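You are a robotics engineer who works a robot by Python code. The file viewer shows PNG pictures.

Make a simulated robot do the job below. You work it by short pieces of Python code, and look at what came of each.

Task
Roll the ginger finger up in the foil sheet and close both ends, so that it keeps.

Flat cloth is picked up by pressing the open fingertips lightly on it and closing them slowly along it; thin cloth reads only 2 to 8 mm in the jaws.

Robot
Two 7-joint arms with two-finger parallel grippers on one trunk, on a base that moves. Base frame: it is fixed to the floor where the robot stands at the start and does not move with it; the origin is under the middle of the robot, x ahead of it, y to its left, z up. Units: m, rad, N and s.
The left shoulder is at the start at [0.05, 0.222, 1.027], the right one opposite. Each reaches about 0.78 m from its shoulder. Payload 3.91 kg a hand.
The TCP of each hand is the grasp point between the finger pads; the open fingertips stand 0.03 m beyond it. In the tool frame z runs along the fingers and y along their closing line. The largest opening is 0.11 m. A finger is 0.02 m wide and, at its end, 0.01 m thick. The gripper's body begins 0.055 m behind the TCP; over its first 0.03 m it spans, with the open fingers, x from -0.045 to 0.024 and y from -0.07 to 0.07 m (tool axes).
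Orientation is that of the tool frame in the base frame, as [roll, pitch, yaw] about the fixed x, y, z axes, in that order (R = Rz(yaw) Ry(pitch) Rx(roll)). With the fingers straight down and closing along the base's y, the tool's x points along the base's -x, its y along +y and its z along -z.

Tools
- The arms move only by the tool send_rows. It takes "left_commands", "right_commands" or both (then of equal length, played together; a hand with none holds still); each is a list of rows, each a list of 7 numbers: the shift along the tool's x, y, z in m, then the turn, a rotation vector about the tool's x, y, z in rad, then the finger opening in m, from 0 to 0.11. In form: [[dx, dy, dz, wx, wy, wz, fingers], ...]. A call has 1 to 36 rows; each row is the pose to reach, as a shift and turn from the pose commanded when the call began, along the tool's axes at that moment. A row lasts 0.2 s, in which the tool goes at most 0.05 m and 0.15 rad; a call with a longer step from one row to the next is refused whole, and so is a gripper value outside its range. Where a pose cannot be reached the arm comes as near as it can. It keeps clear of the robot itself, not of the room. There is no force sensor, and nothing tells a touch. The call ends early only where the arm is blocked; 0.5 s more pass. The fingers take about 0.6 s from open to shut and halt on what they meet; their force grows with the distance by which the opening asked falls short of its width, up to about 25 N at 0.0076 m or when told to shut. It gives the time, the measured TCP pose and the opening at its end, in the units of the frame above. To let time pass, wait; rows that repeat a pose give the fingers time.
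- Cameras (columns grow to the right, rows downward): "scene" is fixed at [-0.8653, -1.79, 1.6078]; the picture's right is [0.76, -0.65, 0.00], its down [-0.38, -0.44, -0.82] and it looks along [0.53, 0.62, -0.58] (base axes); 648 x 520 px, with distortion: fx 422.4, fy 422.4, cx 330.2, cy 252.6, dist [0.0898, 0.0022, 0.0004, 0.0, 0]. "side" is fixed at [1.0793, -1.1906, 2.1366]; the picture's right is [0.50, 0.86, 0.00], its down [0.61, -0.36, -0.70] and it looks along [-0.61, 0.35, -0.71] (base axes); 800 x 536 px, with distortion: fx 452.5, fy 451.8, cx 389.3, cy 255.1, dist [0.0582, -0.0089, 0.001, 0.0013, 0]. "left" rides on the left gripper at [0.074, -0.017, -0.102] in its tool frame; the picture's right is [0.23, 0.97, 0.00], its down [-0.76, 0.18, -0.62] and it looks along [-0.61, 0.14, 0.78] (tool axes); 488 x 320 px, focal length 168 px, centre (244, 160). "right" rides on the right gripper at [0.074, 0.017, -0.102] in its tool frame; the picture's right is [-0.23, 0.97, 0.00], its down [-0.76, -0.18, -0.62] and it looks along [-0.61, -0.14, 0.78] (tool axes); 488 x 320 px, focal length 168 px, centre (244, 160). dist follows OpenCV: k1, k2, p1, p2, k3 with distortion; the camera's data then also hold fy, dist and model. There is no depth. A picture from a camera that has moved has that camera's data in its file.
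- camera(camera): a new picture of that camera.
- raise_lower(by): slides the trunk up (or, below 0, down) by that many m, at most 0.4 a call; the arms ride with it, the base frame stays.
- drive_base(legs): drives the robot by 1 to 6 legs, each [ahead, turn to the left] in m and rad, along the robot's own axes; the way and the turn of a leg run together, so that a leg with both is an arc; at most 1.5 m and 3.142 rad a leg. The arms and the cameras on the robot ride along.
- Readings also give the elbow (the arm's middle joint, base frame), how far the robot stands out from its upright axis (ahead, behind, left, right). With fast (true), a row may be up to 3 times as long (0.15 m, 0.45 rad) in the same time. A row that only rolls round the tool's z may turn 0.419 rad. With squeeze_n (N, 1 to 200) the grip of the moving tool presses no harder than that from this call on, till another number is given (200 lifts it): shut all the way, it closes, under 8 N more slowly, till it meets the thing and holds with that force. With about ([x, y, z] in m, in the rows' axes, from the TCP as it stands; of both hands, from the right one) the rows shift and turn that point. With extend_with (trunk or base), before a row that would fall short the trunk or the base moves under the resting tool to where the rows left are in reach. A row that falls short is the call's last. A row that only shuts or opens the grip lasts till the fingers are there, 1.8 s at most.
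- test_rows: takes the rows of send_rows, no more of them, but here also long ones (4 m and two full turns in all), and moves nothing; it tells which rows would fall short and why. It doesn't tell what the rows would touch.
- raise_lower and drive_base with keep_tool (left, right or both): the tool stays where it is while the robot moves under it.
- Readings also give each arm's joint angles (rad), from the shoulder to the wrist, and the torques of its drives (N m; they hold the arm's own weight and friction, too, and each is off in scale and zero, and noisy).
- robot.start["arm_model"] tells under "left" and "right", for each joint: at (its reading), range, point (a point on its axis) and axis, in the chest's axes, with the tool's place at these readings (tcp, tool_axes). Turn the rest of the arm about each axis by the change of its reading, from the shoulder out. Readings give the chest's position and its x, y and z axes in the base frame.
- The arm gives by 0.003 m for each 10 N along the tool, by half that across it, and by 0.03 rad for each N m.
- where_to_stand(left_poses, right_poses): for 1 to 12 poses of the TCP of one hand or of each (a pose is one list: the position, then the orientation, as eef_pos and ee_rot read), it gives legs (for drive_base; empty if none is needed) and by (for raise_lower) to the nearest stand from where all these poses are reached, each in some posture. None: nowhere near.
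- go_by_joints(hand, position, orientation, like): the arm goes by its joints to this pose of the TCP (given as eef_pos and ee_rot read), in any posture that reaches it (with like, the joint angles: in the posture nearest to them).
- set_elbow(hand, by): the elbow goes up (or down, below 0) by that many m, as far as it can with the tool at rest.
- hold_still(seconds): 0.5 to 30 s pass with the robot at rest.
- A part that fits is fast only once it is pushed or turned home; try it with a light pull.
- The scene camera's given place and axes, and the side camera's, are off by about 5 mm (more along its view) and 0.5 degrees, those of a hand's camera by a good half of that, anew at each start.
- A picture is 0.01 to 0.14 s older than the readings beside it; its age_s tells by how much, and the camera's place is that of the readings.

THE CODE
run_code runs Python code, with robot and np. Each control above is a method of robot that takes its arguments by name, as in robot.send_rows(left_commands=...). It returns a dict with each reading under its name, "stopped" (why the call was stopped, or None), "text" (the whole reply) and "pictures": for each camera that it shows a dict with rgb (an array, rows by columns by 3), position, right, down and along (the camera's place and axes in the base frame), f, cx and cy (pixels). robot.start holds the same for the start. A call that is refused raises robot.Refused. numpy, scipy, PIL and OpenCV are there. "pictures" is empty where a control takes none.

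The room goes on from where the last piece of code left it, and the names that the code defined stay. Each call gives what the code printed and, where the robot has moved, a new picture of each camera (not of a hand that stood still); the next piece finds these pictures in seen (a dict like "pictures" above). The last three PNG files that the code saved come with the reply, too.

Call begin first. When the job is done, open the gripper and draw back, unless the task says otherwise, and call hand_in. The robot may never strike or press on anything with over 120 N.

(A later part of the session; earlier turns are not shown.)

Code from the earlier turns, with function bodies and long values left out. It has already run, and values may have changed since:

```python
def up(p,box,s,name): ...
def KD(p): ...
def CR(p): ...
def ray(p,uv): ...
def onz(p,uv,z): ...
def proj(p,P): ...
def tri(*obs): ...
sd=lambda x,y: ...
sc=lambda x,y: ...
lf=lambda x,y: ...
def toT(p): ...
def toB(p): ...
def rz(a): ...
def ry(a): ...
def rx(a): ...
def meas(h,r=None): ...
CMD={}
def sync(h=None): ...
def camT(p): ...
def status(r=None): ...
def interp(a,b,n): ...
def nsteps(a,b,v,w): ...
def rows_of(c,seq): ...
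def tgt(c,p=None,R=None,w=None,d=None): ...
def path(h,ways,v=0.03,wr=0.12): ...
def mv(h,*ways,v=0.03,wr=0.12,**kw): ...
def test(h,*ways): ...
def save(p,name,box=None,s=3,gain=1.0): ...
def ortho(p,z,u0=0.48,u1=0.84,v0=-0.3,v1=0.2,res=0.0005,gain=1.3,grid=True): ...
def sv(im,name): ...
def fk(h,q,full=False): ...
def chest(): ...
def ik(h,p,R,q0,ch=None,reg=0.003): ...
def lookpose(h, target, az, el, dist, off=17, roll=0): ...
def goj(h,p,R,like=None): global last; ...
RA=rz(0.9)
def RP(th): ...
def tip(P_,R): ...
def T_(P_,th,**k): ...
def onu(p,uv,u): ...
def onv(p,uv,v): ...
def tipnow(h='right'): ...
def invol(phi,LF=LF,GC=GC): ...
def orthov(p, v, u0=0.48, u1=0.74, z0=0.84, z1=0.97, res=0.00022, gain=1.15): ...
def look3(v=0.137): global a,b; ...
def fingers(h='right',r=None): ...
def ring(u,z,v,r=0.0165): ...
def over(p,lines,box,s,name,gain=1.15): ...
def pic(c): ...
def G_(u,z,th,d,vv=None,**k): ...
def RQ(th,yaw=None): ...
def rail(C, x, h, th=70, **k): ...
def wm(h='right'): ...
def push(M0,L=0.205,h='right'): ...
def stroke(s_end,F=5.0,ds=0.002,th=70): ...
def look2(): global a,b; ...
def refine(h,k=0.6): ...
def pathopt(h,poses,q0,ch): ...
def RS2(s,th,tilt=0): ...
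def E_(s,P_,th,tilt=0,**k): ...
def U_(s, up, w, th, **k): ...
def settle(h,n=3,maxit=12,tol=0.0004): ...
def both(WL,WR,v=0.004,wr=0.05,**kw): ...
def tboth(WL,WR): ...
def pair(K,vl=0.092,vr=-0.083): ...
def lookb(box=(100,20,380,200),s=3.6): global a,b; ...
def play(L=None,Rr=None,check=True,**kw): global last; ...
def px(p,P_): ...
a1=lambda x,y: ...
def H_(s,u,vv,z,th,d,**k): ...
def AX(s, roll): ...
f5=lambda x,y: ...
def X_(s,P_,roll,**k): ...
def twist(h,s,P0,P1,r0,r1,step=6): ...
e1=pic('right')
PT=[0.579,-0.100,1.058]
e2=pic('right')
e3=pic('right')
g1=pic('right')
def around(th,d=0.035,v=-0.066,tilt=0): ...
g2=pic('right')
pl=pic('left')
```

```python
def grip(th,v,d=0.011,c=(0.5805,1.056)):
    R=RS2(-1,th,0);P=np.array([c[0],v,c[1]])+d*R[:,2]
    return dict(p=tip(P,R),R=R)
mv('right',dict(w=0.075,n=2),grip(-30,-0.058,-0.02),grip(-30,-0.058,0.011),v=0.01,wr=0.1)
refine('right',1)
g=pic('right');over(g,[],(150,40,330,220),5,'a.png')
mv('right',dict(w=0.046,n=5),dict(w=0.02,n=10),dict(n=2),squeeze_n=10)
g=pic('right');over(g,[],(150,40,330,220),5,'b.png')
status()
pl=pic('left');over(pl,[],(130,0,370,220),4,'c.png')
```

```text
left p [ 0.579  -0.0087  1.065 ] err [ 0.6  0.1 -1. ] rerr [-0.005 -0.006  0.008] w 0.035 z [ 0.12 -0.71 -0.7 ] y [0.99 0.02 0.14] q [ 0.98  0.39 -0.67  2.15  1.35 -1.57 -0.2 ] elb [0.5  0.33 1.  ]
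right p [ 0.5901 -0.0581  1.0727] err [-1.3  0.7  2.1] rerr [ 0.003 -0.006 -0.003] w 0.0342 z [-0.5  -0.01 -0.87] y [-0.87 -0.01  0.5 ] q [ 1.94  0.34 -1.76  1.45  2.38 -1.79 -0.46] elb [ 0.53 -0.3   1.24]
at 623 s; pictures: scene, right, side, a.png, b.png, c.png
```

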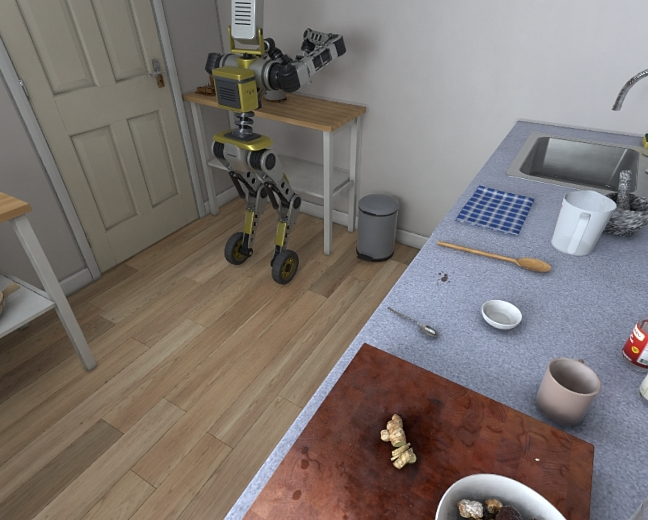

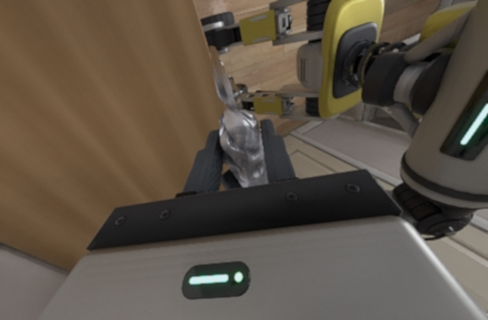

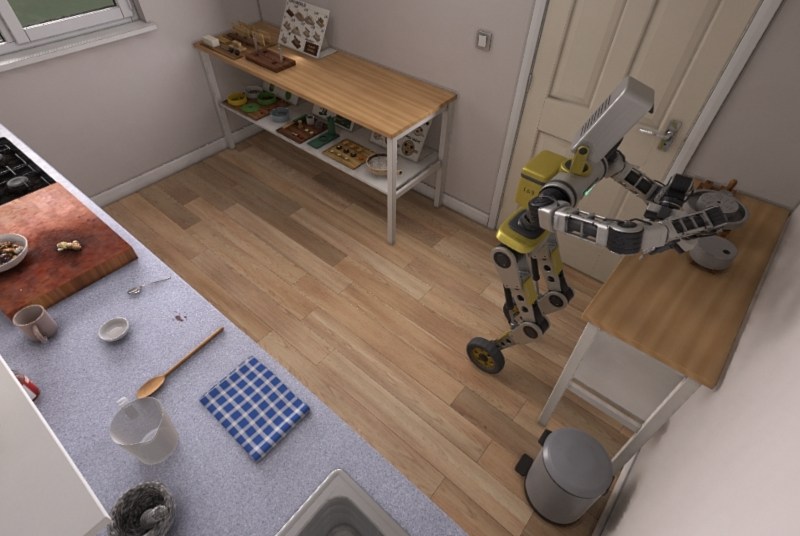

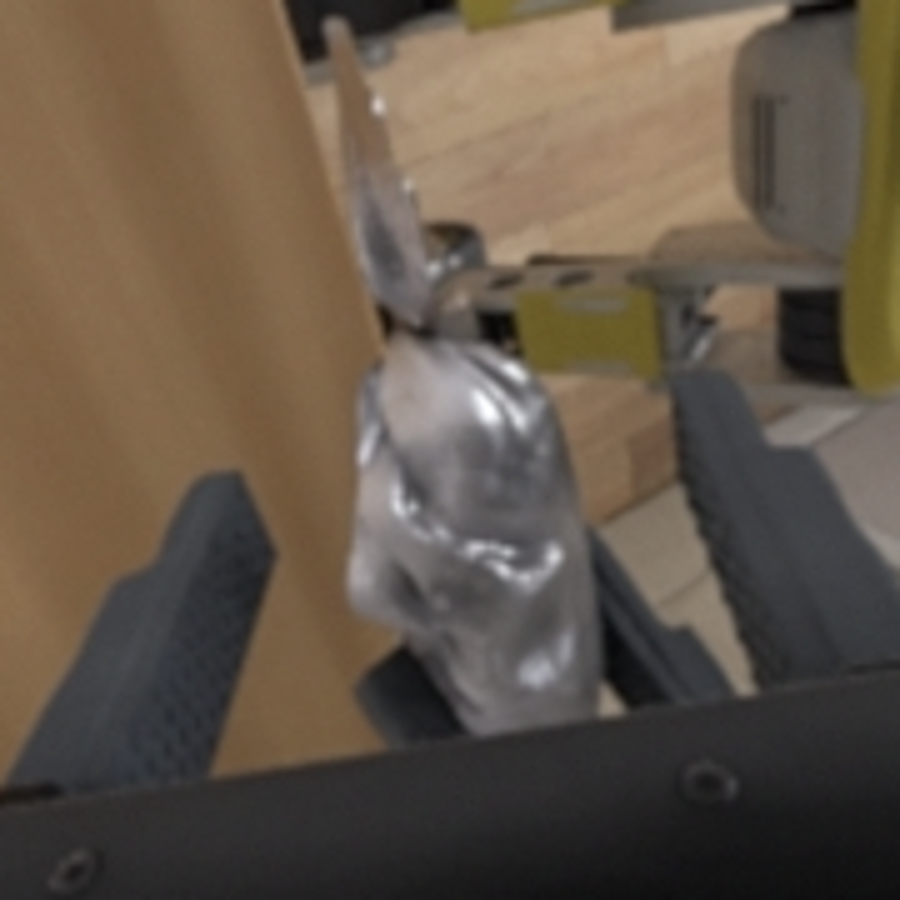

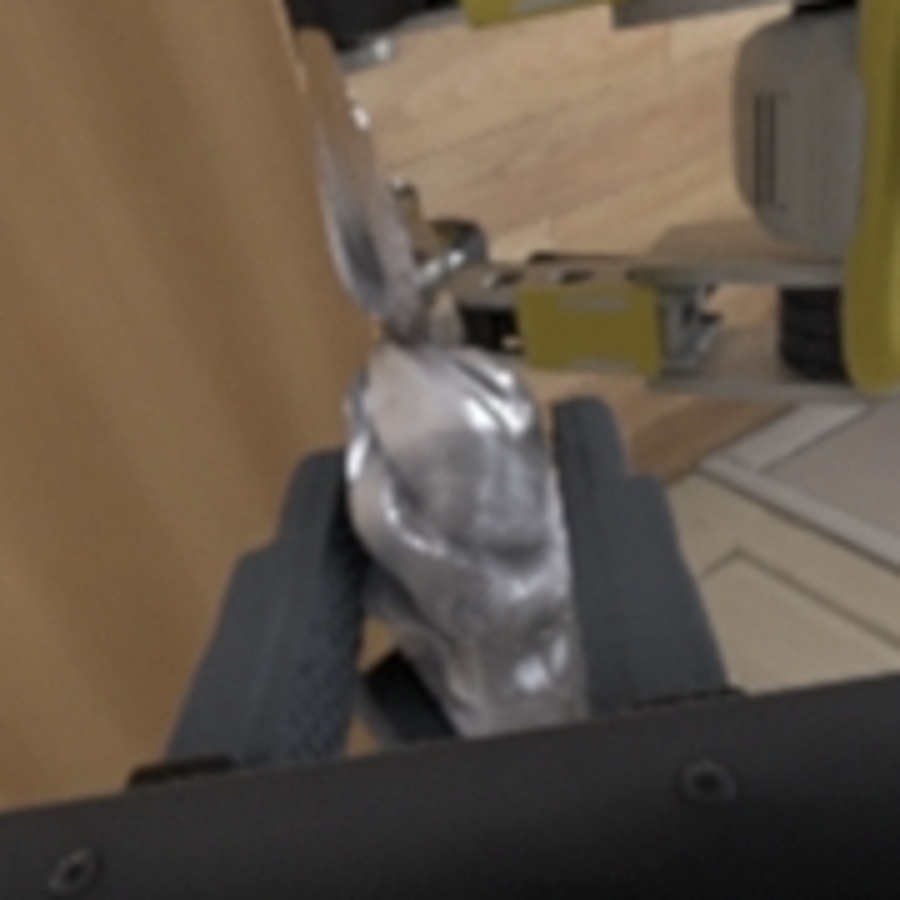

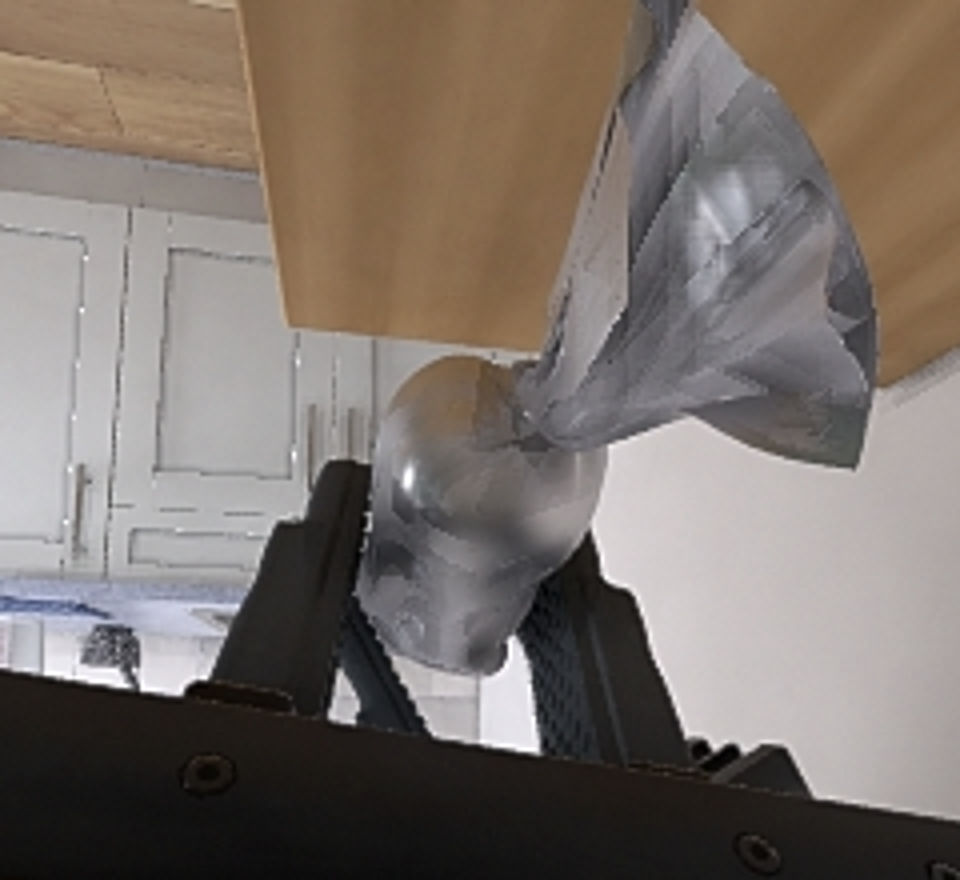

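```python
mv('right',dict(w=0.065,n=6))
mv('right',grip(-10,-0.055,0.010,c=(0.579,1.058)),grip(8,-0.055,0.010,c=(0.579,1.058)),v=0.01,wr=0.08)
refine('right',1)
g=pic('right');over(g,[],(150,20,330,200),5,'a.png')
mv('right',dict(w=0.044,n=5),dict(w=0.018,n=10),dict(n=2),squeeze_n=18)
g=pic('right');over(g,[],(150,20,330,200),5,'b.png')
status()
```

```text
left p [ 0.5786 -0.0088  1.065 ] err [ 0.2  0.  -1. ] rerr [-0.006 -0.004  0.004] w 0.035 z [ 0.11 -0.71 -0.7 ] y [0.99 0.02 0.14] q [ 0.98  0.39 -0.67  2.15  1.36 -1.57 -0.2 ] elb [0.5  0.33 1.  ]
right p [ 0.5759 -0.0536  1.0798] err [1.4 1.5 0.2] rerr [-0.005  0.006 -0.001] w 0.0333 z [ 0.14 -0.   -0.99] y [-0.99 -0.01 -0.14] q [ 2.17  0.46 -1.75  1.98  1.95 -1.44 -0.13] elb [ 0.49 -0.34  1.29]
at 632 s; pictures: scene, right, side, a.png, b.png
```

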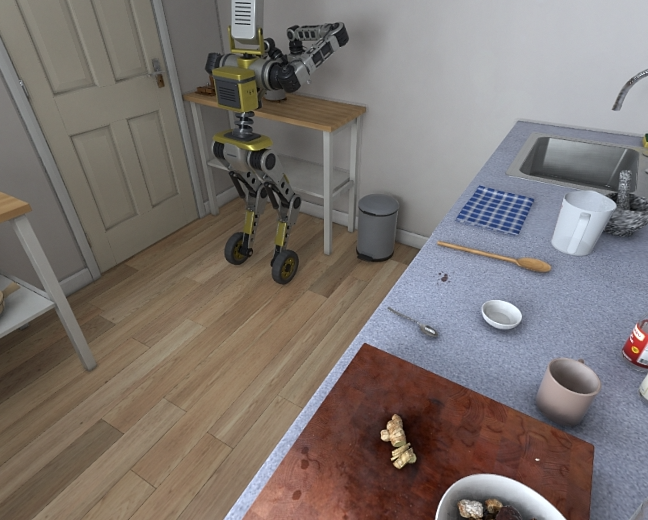

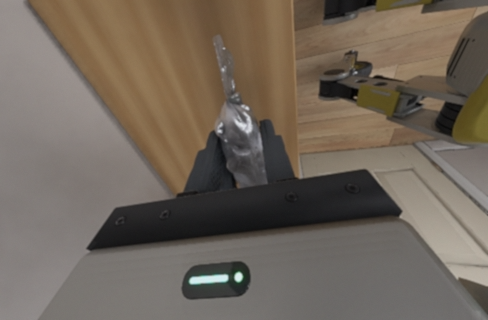

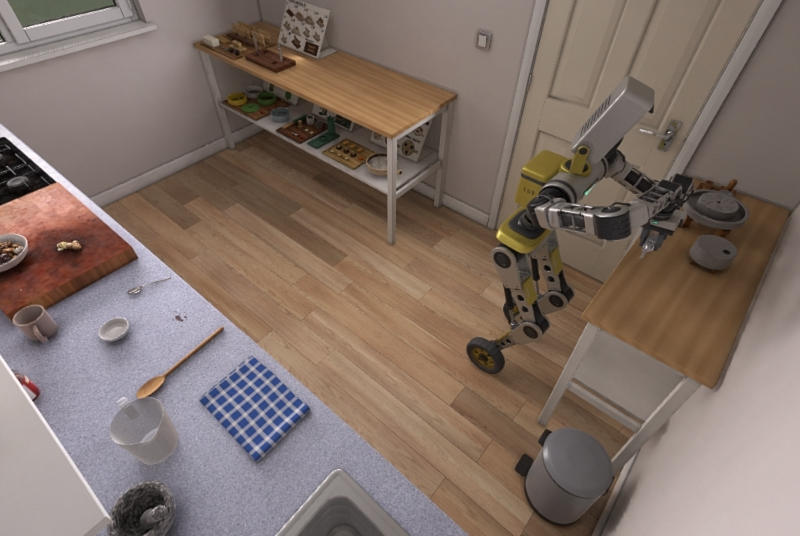

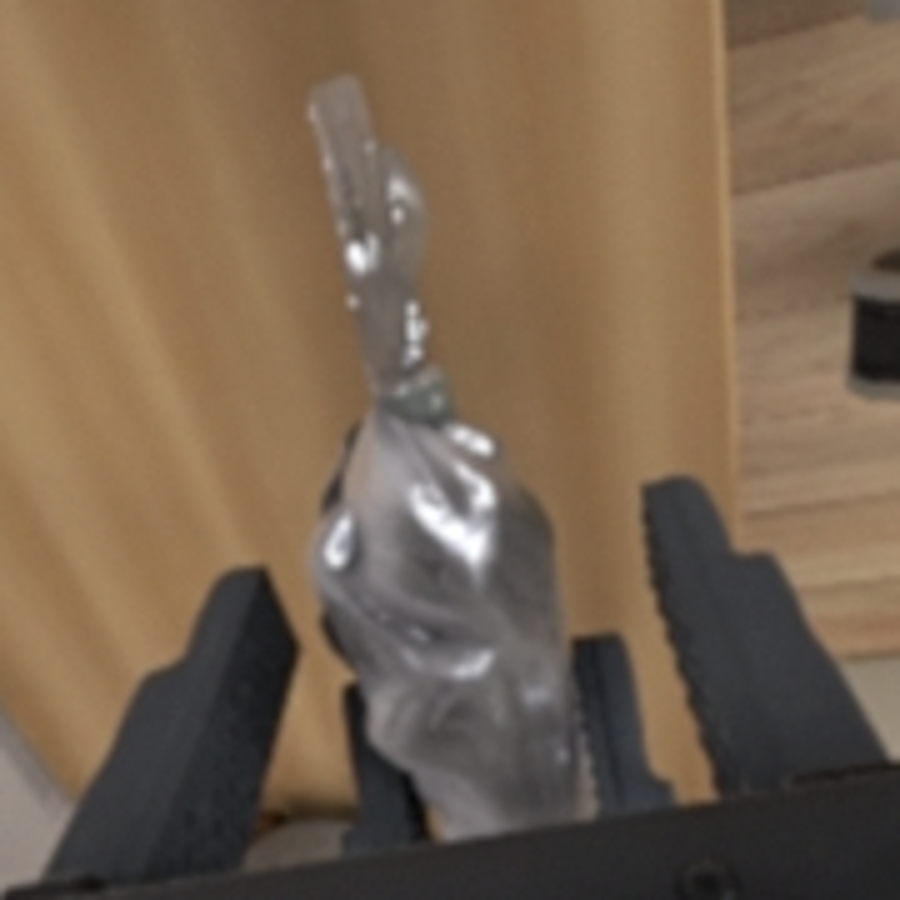

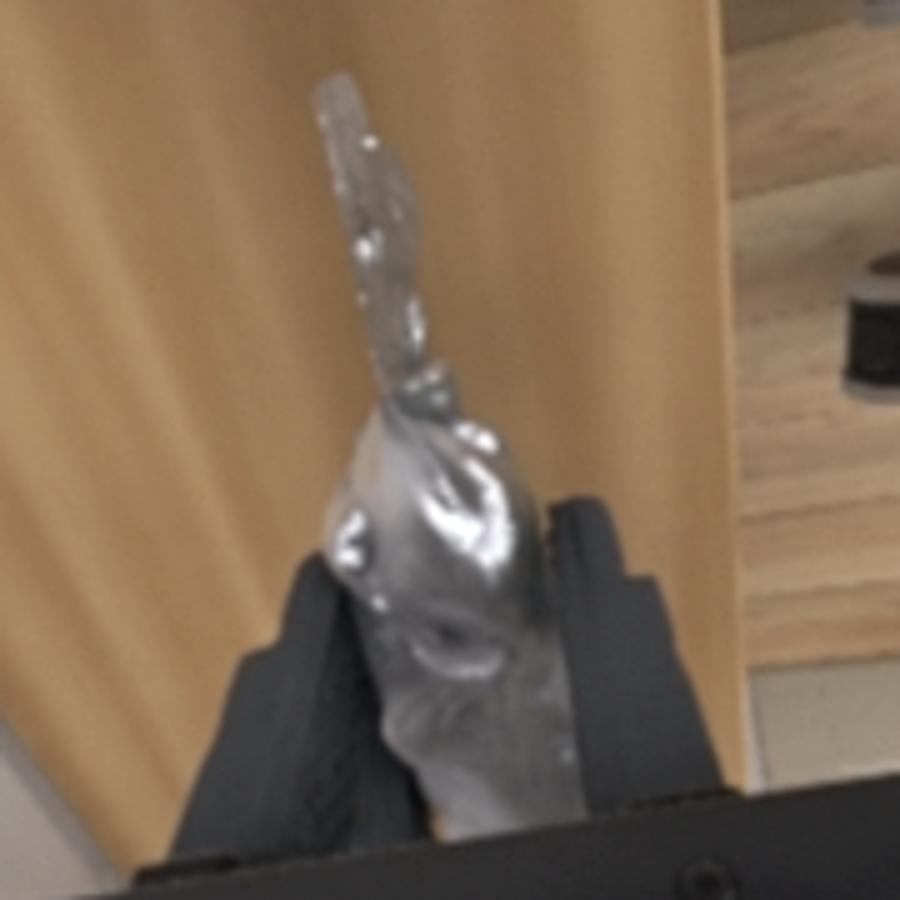

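```python
mv('right',dict(d=[0.0012,0,0],n=2))
mv('left',dict(w=0.030,n=2),dict(w=0.042,n=8))
status()
mv('left',dict(w=0.075,n=5))
pl=pic('left');over(pl,[],(130,0,370,220),4,'a.png')
mv('left',E_(1,[0.577,0.015,1.095],8,45),E_(1,[0.577,0.07,1.12],8,60),v=0.012,wr=0.1)
pl=pic('left');over(pl,[],(130,0,370,220),4,'b.png')
status()
```

```text
left p [ 0.5789 -0.0088  1.065 ] err [ 0.5  0.  -1. ] rerr [-0.006 -0.007  0.009] w 0.0426 z [ 0.12 -0.71 -0.7 ] y [0.99 0.02 0.15] q [ 0.98  0.39 -0.67  2.15  1.35 -1.57 -0.2 ] elb [0.5  0.33 1.  ]
right p [ 0.5767 -0.0551  1.0788] err [ 1.   0.  -0.8] rerr [-0.006  0.004  0.002] w 0.0333 z [ 0.15 -0.   -0.99] y [-0.99 -0.01 -0.15] q [ 2.16  0.45 -1.75  1.97  1.95 -1.44 -0.13] elb [ 0.49 -0.34  1.29]
left p [0.5723 0.0969 1.1351] err [-2.2  1.   0.2] rerr [ 0.001 -0.006  0.005] w 0.0757 z [ 0.09 -0.86 -0.5 ] y [0.99 0.02 0.15] q [ 0.84  0.61 -0.22  2.17  1.77 -1.56 -0.39] elb [0.46 0.39 0.99]
right p [ 0.5768 -0.0552  1.0788] err [ 1.1 -0.1 -0.8] rerr [-0.006  0.004  0.001] w 0.0333 z [ 0.15 -0.   -0.99] y [-0.99 -0.01 -0.15] q [ 2.16  0.45 -1.75  1.97  1.95 -1.44 -0.13] elb [ 0.49 -0.34  1.29]
at 640 s; pictures: scene, left, side, a.png, b.png
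```

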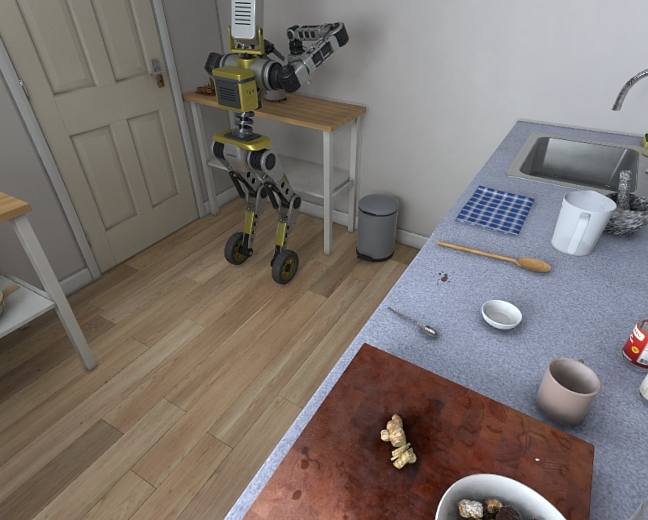

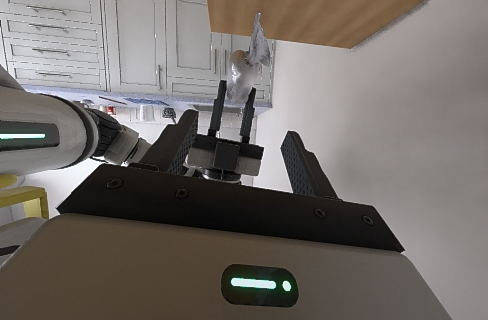

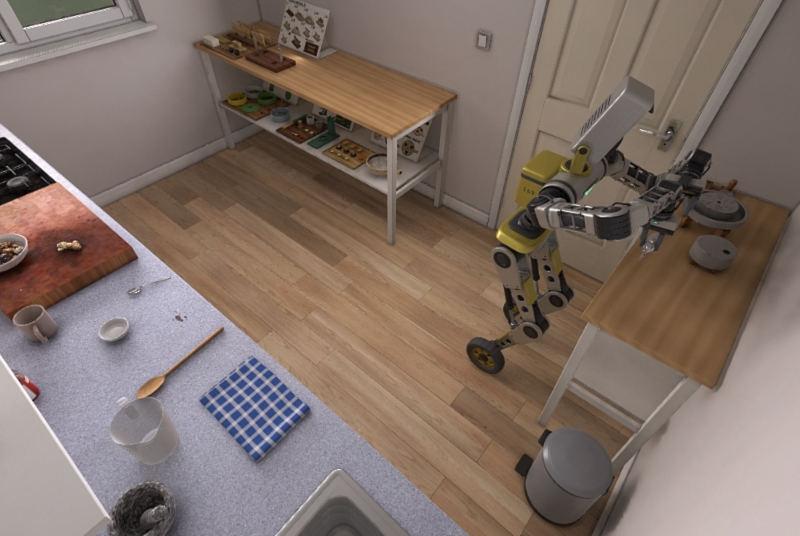

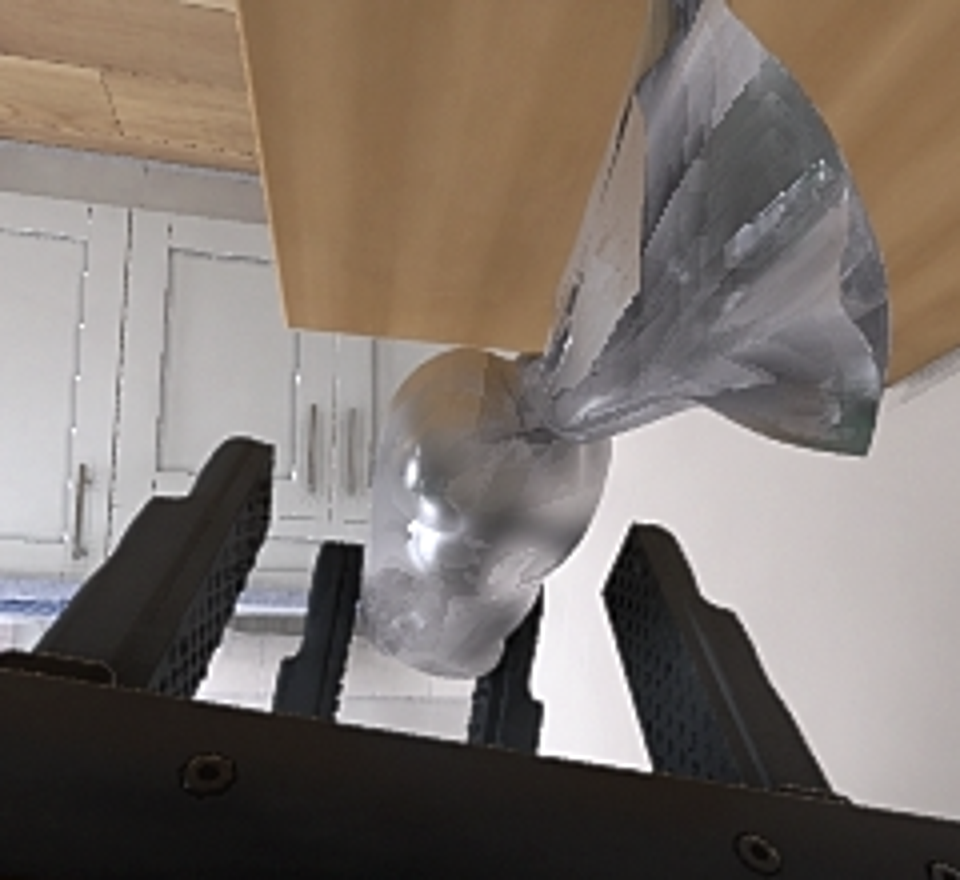

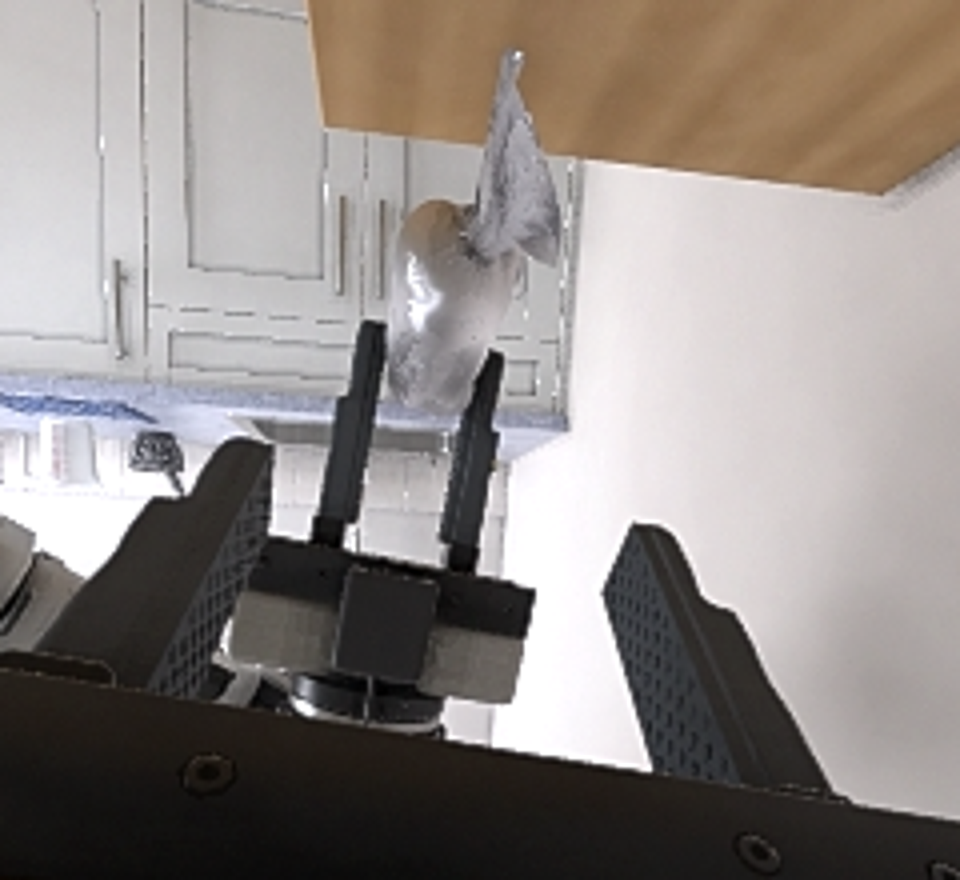

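```python
Rh=CMD['right'][1].copy();ph=CMD['right'][0].copy()
Cc=np.array([0.58,-0.035,1.055])
def turned(yaw,tilt=0,C=Cc):
    M=RA@rx(tilt)@rz(yaw)@RA.T
    return dict(p=np.array(C)+(rx(tilt)@rz(yaw))@(ph-Cc),R=M@Rh)
print(RA.round(3),RS2(-1,0,0).round(3))
mv('left',X_(1,[0.58,0.11,1.085],0,w=0.11),v=0.015,wr=0.1)
print(test('right',turned(45),turned(90),turned(90,30),turned(90,60)))
mv('right',turned(45),turned(90),v=0.015,wr=0.08)
mv('left',X_(1,[0.58,0.0,1.075],0),v=0.015,wr=0.1)
pl=pic('left');over(pl,[],(110,10,370,200),3.8,'a.png',gain=1.0)
status()
```

```text
[[ 1.    -0.016  0.   ]
 [ 0.016  1.     0.   ]
 [ 0.     0.     1.   ]] [[ 0.016 -1.     0.   ]
 [-1.    -0.016  0.   ]
 [ 0.     0.    -1.   ]]
every row is in reach
None
left p [0.5782 0.0285 1.0768] err [-1.4 -1.5  1.8] rerr [-0.003 -0.003  0.006] w 0.1099 z [ 0.02 -1.    0.  ] y [1.   0.02 0.  ] q [ 0.36  0.3  -0.19  2.14  1.71 -1.24 -0.7 ] elb [0.38 0.3  0.88]
right p [ 0.6015 -0.0375  1.0786] err [ 1.3  1.9 -1. ] rerr [-0.005  0.001  0.003] w 0.0334 z [-0.01  0.14 -0.99] y [ 0.01 -0.99 -0.14] q [ 1.92  0.47 -1.56  1.8   1.96 -1.53 -1.81] elb [ 0.52 -0.34  1.23]
at 648 s; pictures: scene, right, left, side, a.png
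```

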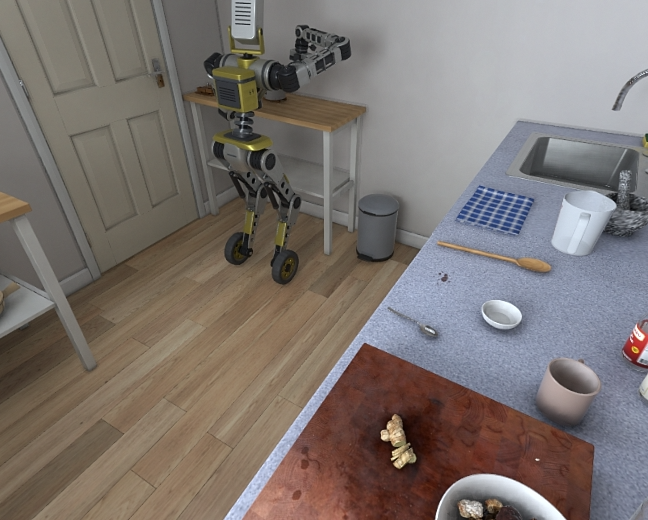

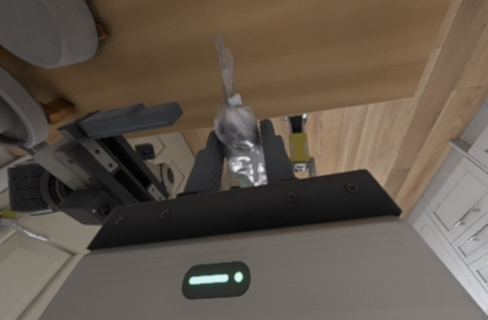

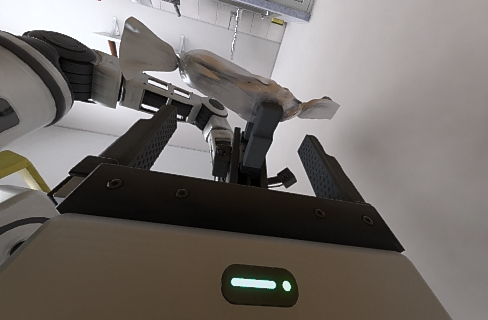

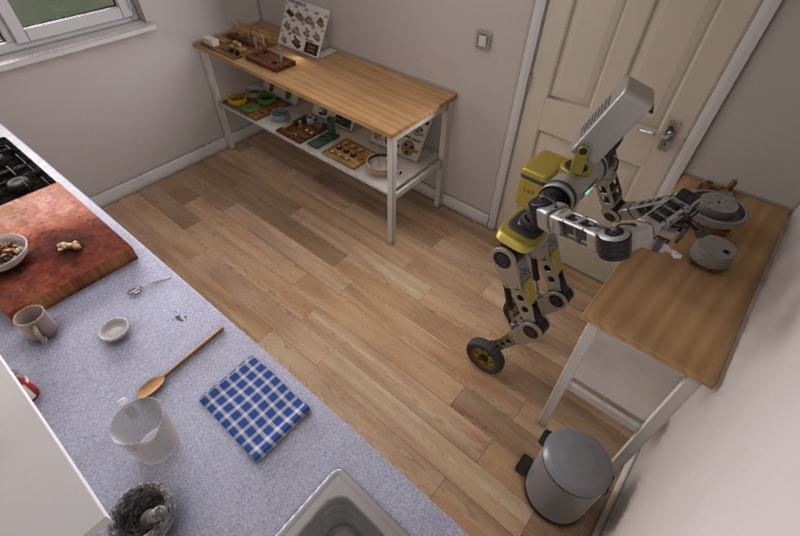

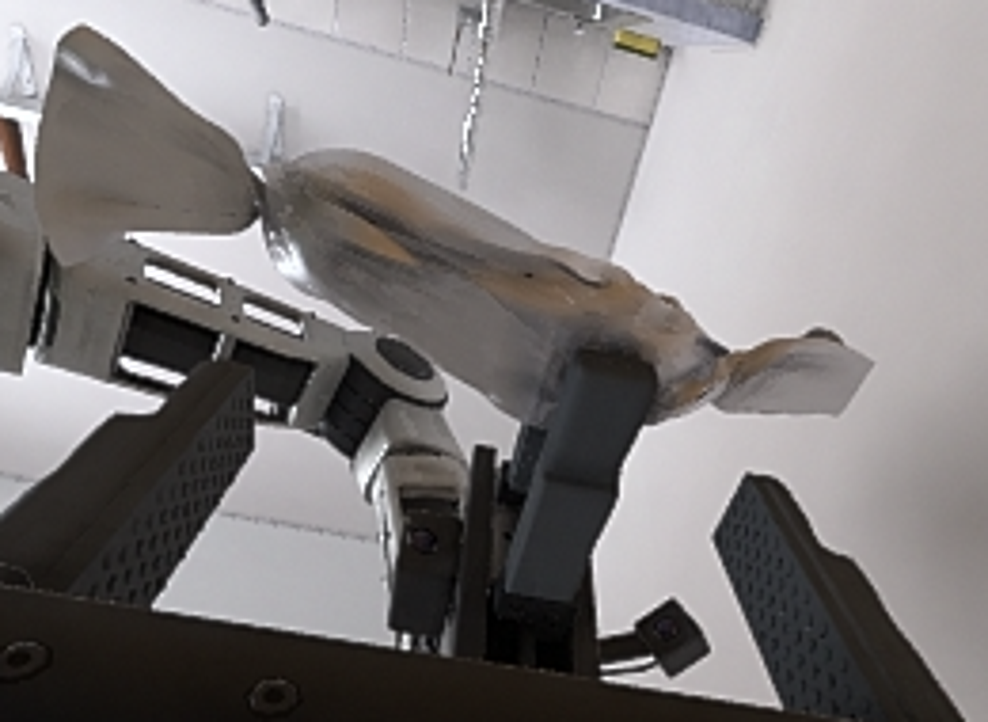

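```python
mv('right',turned(90,30),v=0.015,wr=0.08)
pl=pic('left');over(pl,[],(110,10,370,200),3.8,'a.png',gain=1.1)
mv('right',turned(90,65),v=0.015,wr=0.08)
pl=pic('left');over(pl,[],(110,10,370,200),3.8,'b.png',gain=1.1)
mv('left',E_(1,[0.58,-0.005,1.115],0,55),v=0.012,wr=0.08)
pl=pic('left');over(pl,[],(110,0,370,190),3.8,'c.png',gain=1.1)
status()
```

```text
left p [0.5793 0.0216 1.1321] err [-0.3  2.  -0.1] rerr [ 0.002 -0.004  0.006] w 0.1099 z [ 0.02 -0.82 -0.58] y [1.   0.02 0.  ] q [ 1.    0.4  -0.45  2.08  1.6  -1.6  -0.15] elb [0.51 0.33 1.01]
right p [ 0.6004 -0.0571  1.0625] err [0.3 2.  1. ] rerr [-0.009  0.001  0.005] w 0.0335 z [-0.02  0.96 -0.29] y [-0.   -0.29 -0.96] q [ 1.2   1.01 -1.2   2.03  2.37 -0.74 -2.57] elb [ 0.42 -0.47  1.08]
at 654 s; pictures: scene, right, left, side, a.png, b.png, c.png
```

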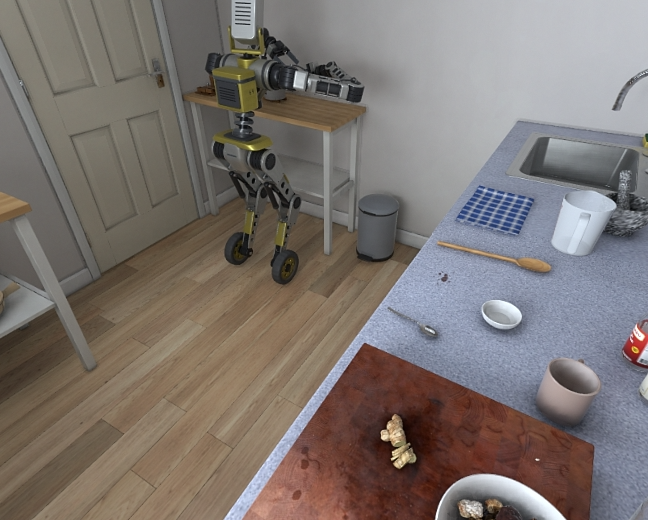

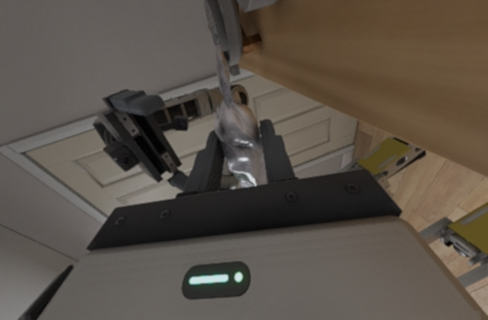

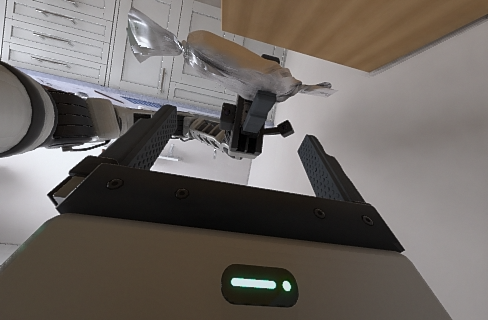

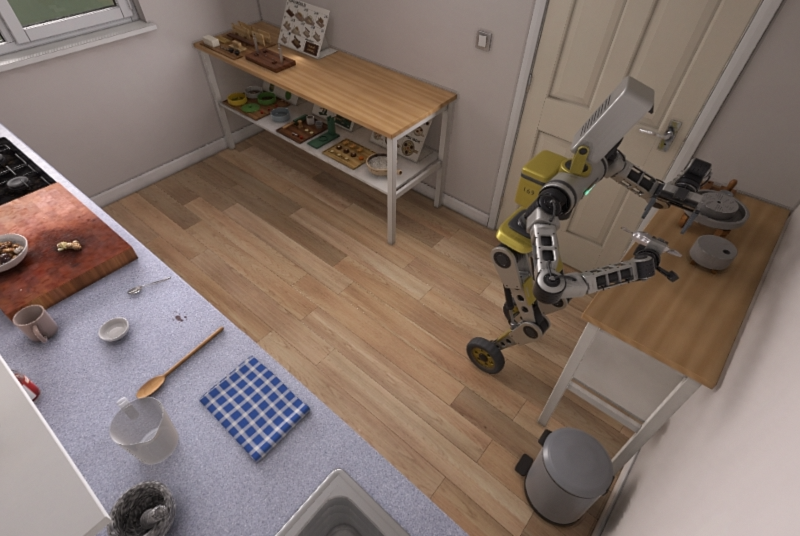

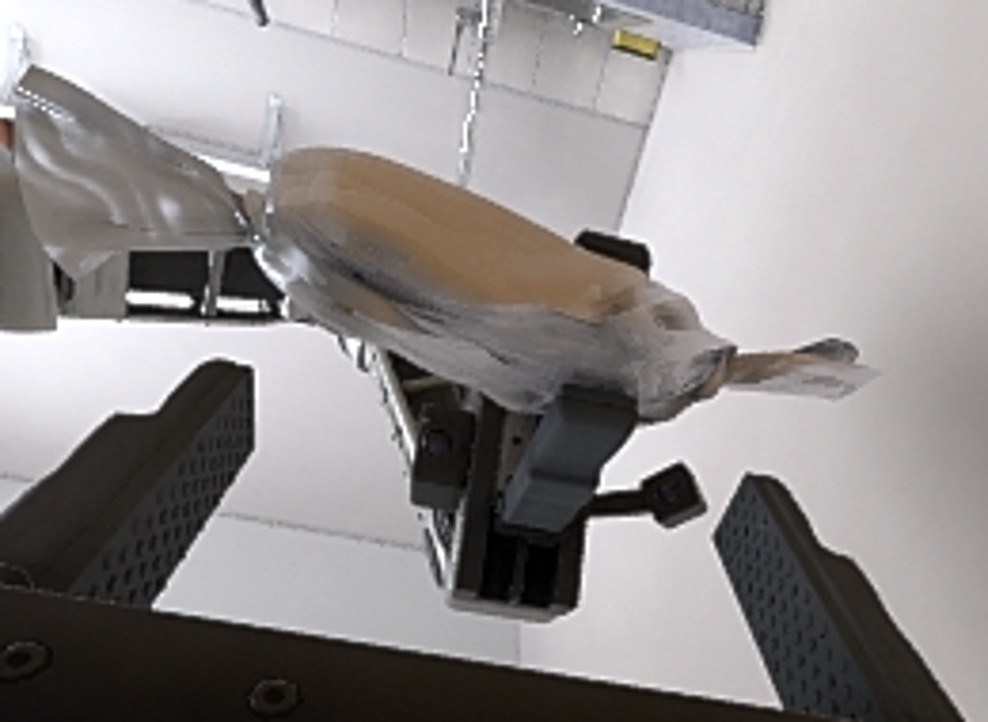

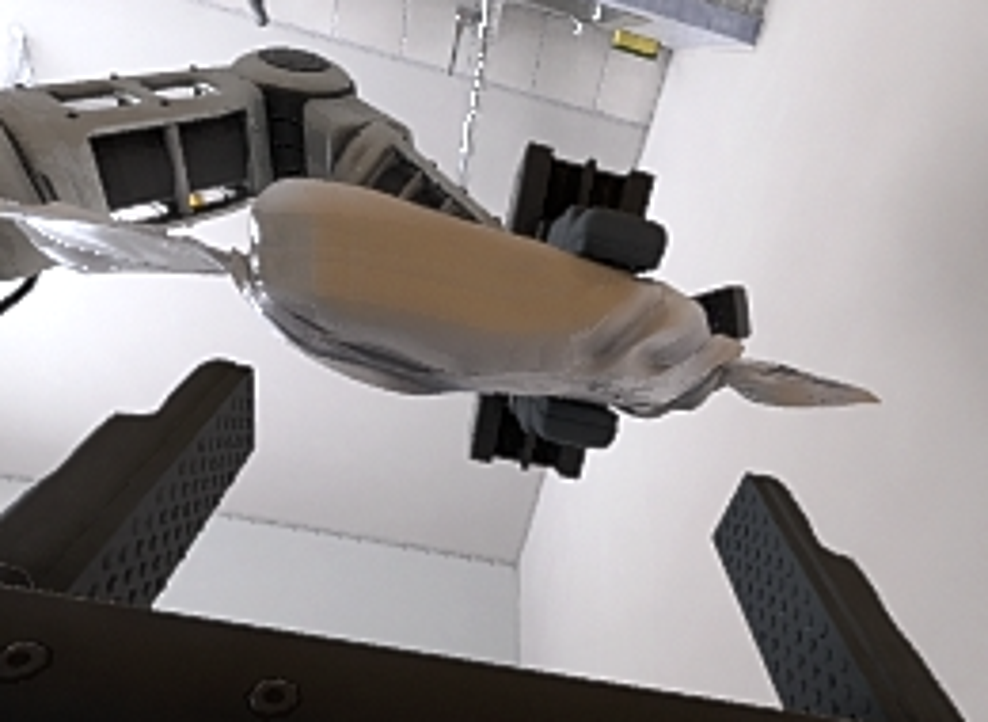

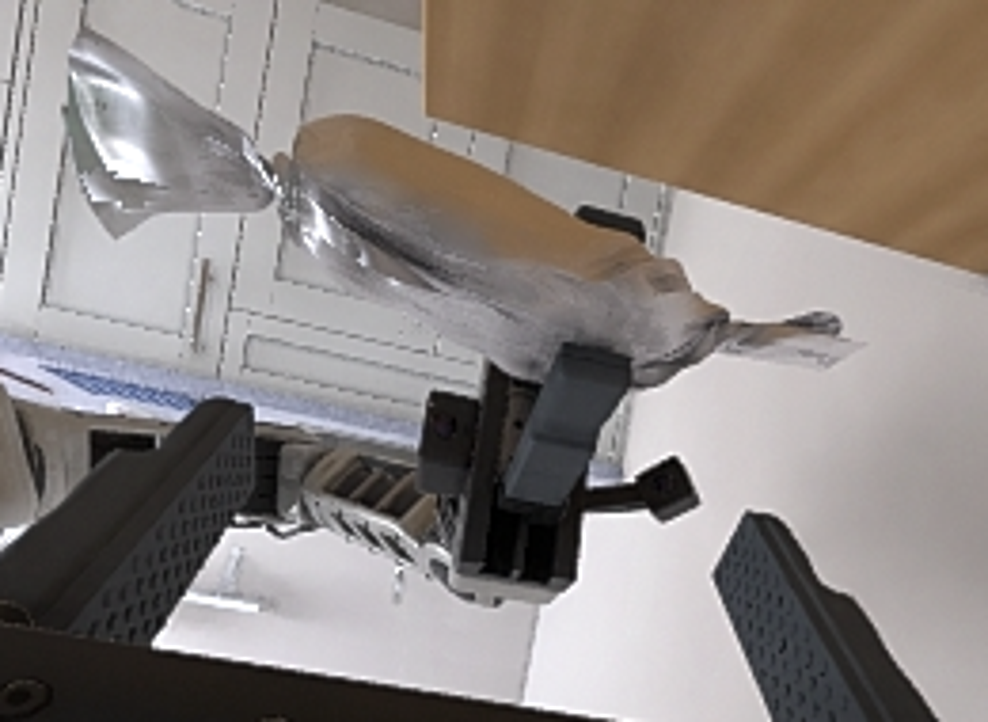

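```python
mv('left',X_(1,[0.58,0.0,1.07],0),v=0.012,wr=0.08)
test('right',turned(90,80),turned(90,92))
test('right',turned(90,80),turned(80,95))
test('right',turned(90,80),turned(70,100))
```

```text
every row is in reach
every row is in reach
every row is in reach
at 656 s; pictures: scene, left, side
```

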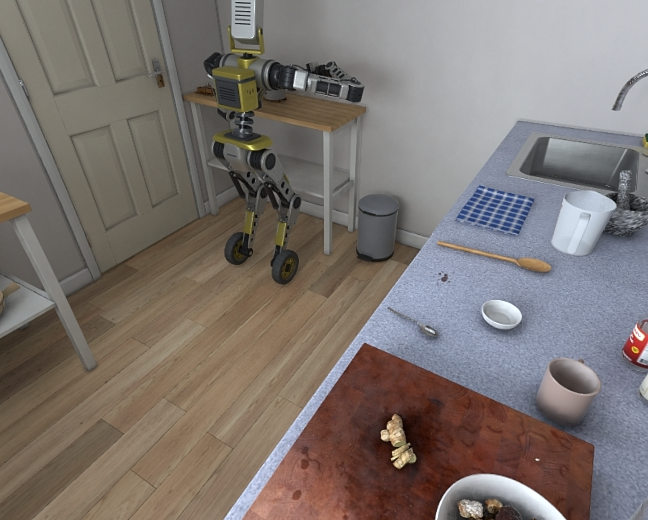

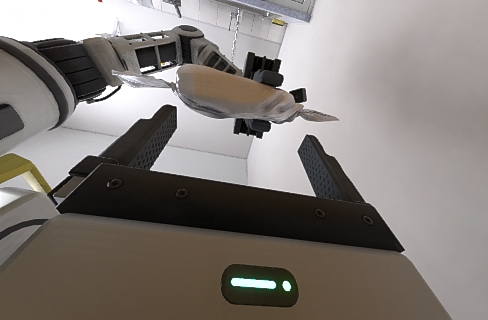

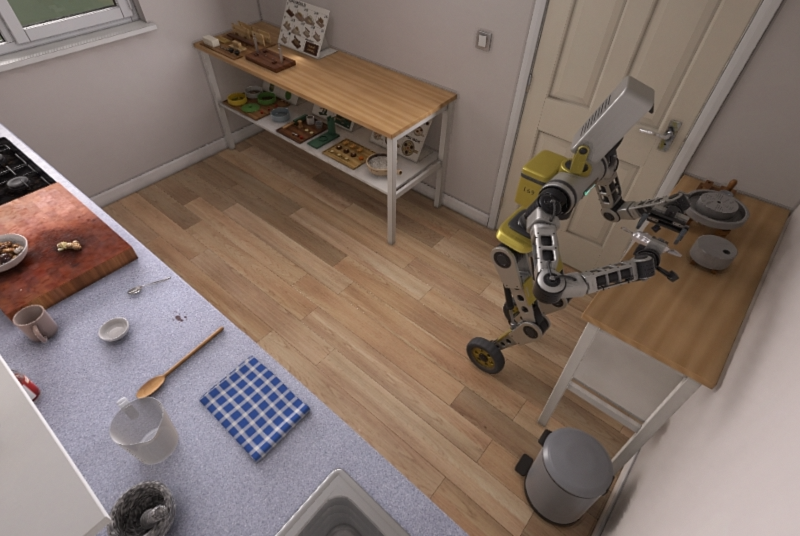

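```python
mv('right',turned(90,80,C=[0.58,-0.04,1.065]),turned(88,95,C=[0.58,-0.04,1.075]),v=0.012,wr=0.06)
pl=pic('left');over(pl,[],(110,30,370,190),3.8,'a.png',gain=1.1)
status()
```

```text
left p [0.5783 0.0304 1.0713] err [-1.2  0.4  1.3] rerr [-0.003 -0.006  0.002] w 0.1099 z [ 0.02 -1.    0.  ] y [1.   0.02 0.01] q [ 0.35  0.31 -0.19  2.13  1.73 -1.23 -0.72] elb [0.38 0.31 0.88]
right p [ 0.5997 -0.0633  1.0664] err [-0.3  0.8 -1.5] rerr [-0.003  0.006 -0.003] w 0.0335 z [-0.01  0.97  0.23] y [-0.05  0.23 -0.97] q [ 0.52  0.79 -0.62  1.96  2.59 -0.81 -2.94] elb [ 0.38 -0.43  0.96]
at 659 s; pictures: scene, right, left, side, a.png
```

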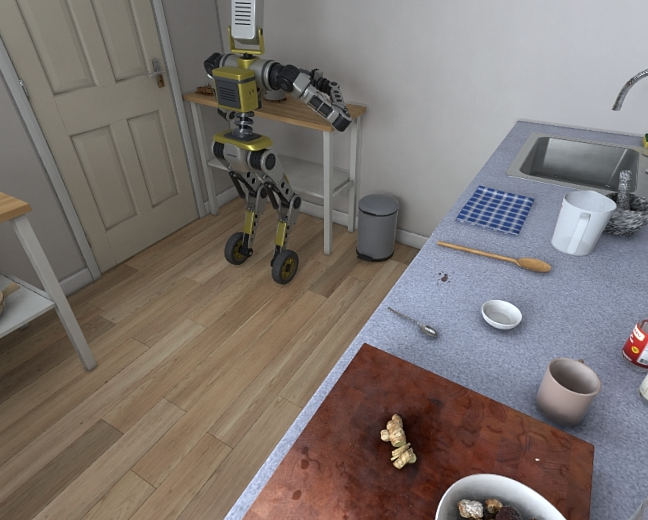

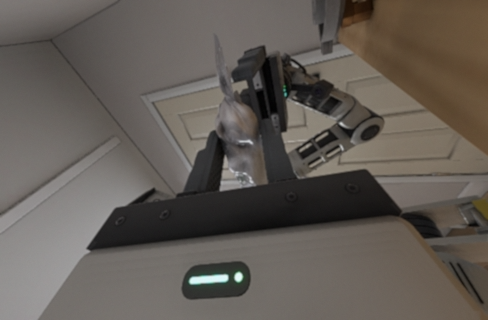

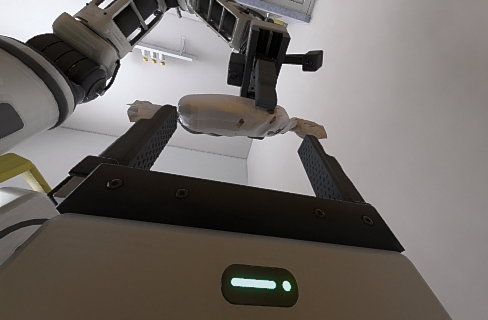

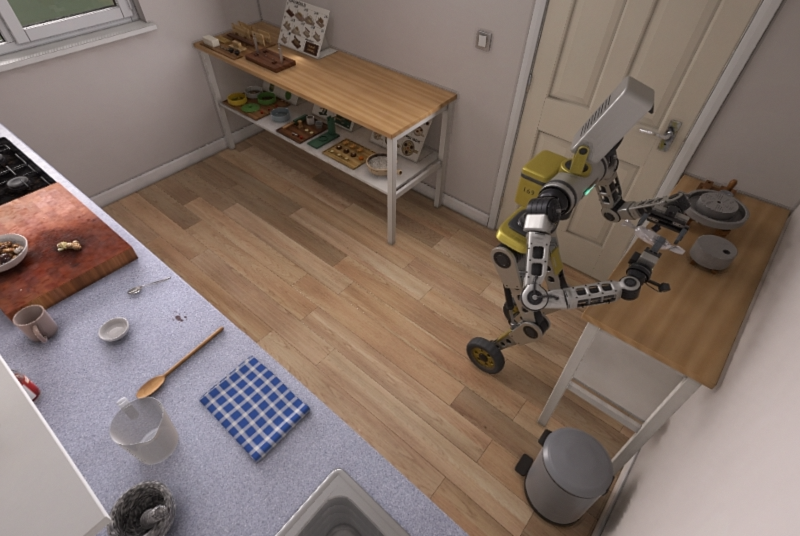

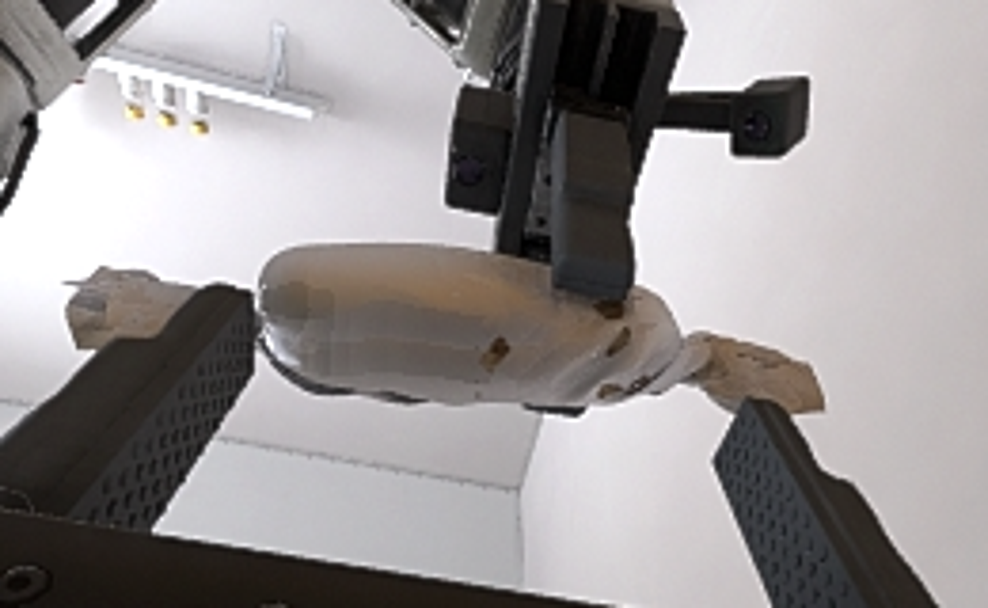

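```python
over(pl,[],(200,80,320,150),8,'a.png',gain=1.5)
robot.hold_still(seconds=1.0)
pl2=pic('left');over(pl2,[],(200,80,320,150),8,'b.png',gain=1.5)
mv('left',dict(d=[0.0,-0.005,-0.02]),v=0.01)
pl3=pic('left');over(pl3,[],(200,95,320,165),8,'c.png',gain=1.5)
```

```text
at 661 s; pictures: scene, left, side, a.png, b.png, c.png
```

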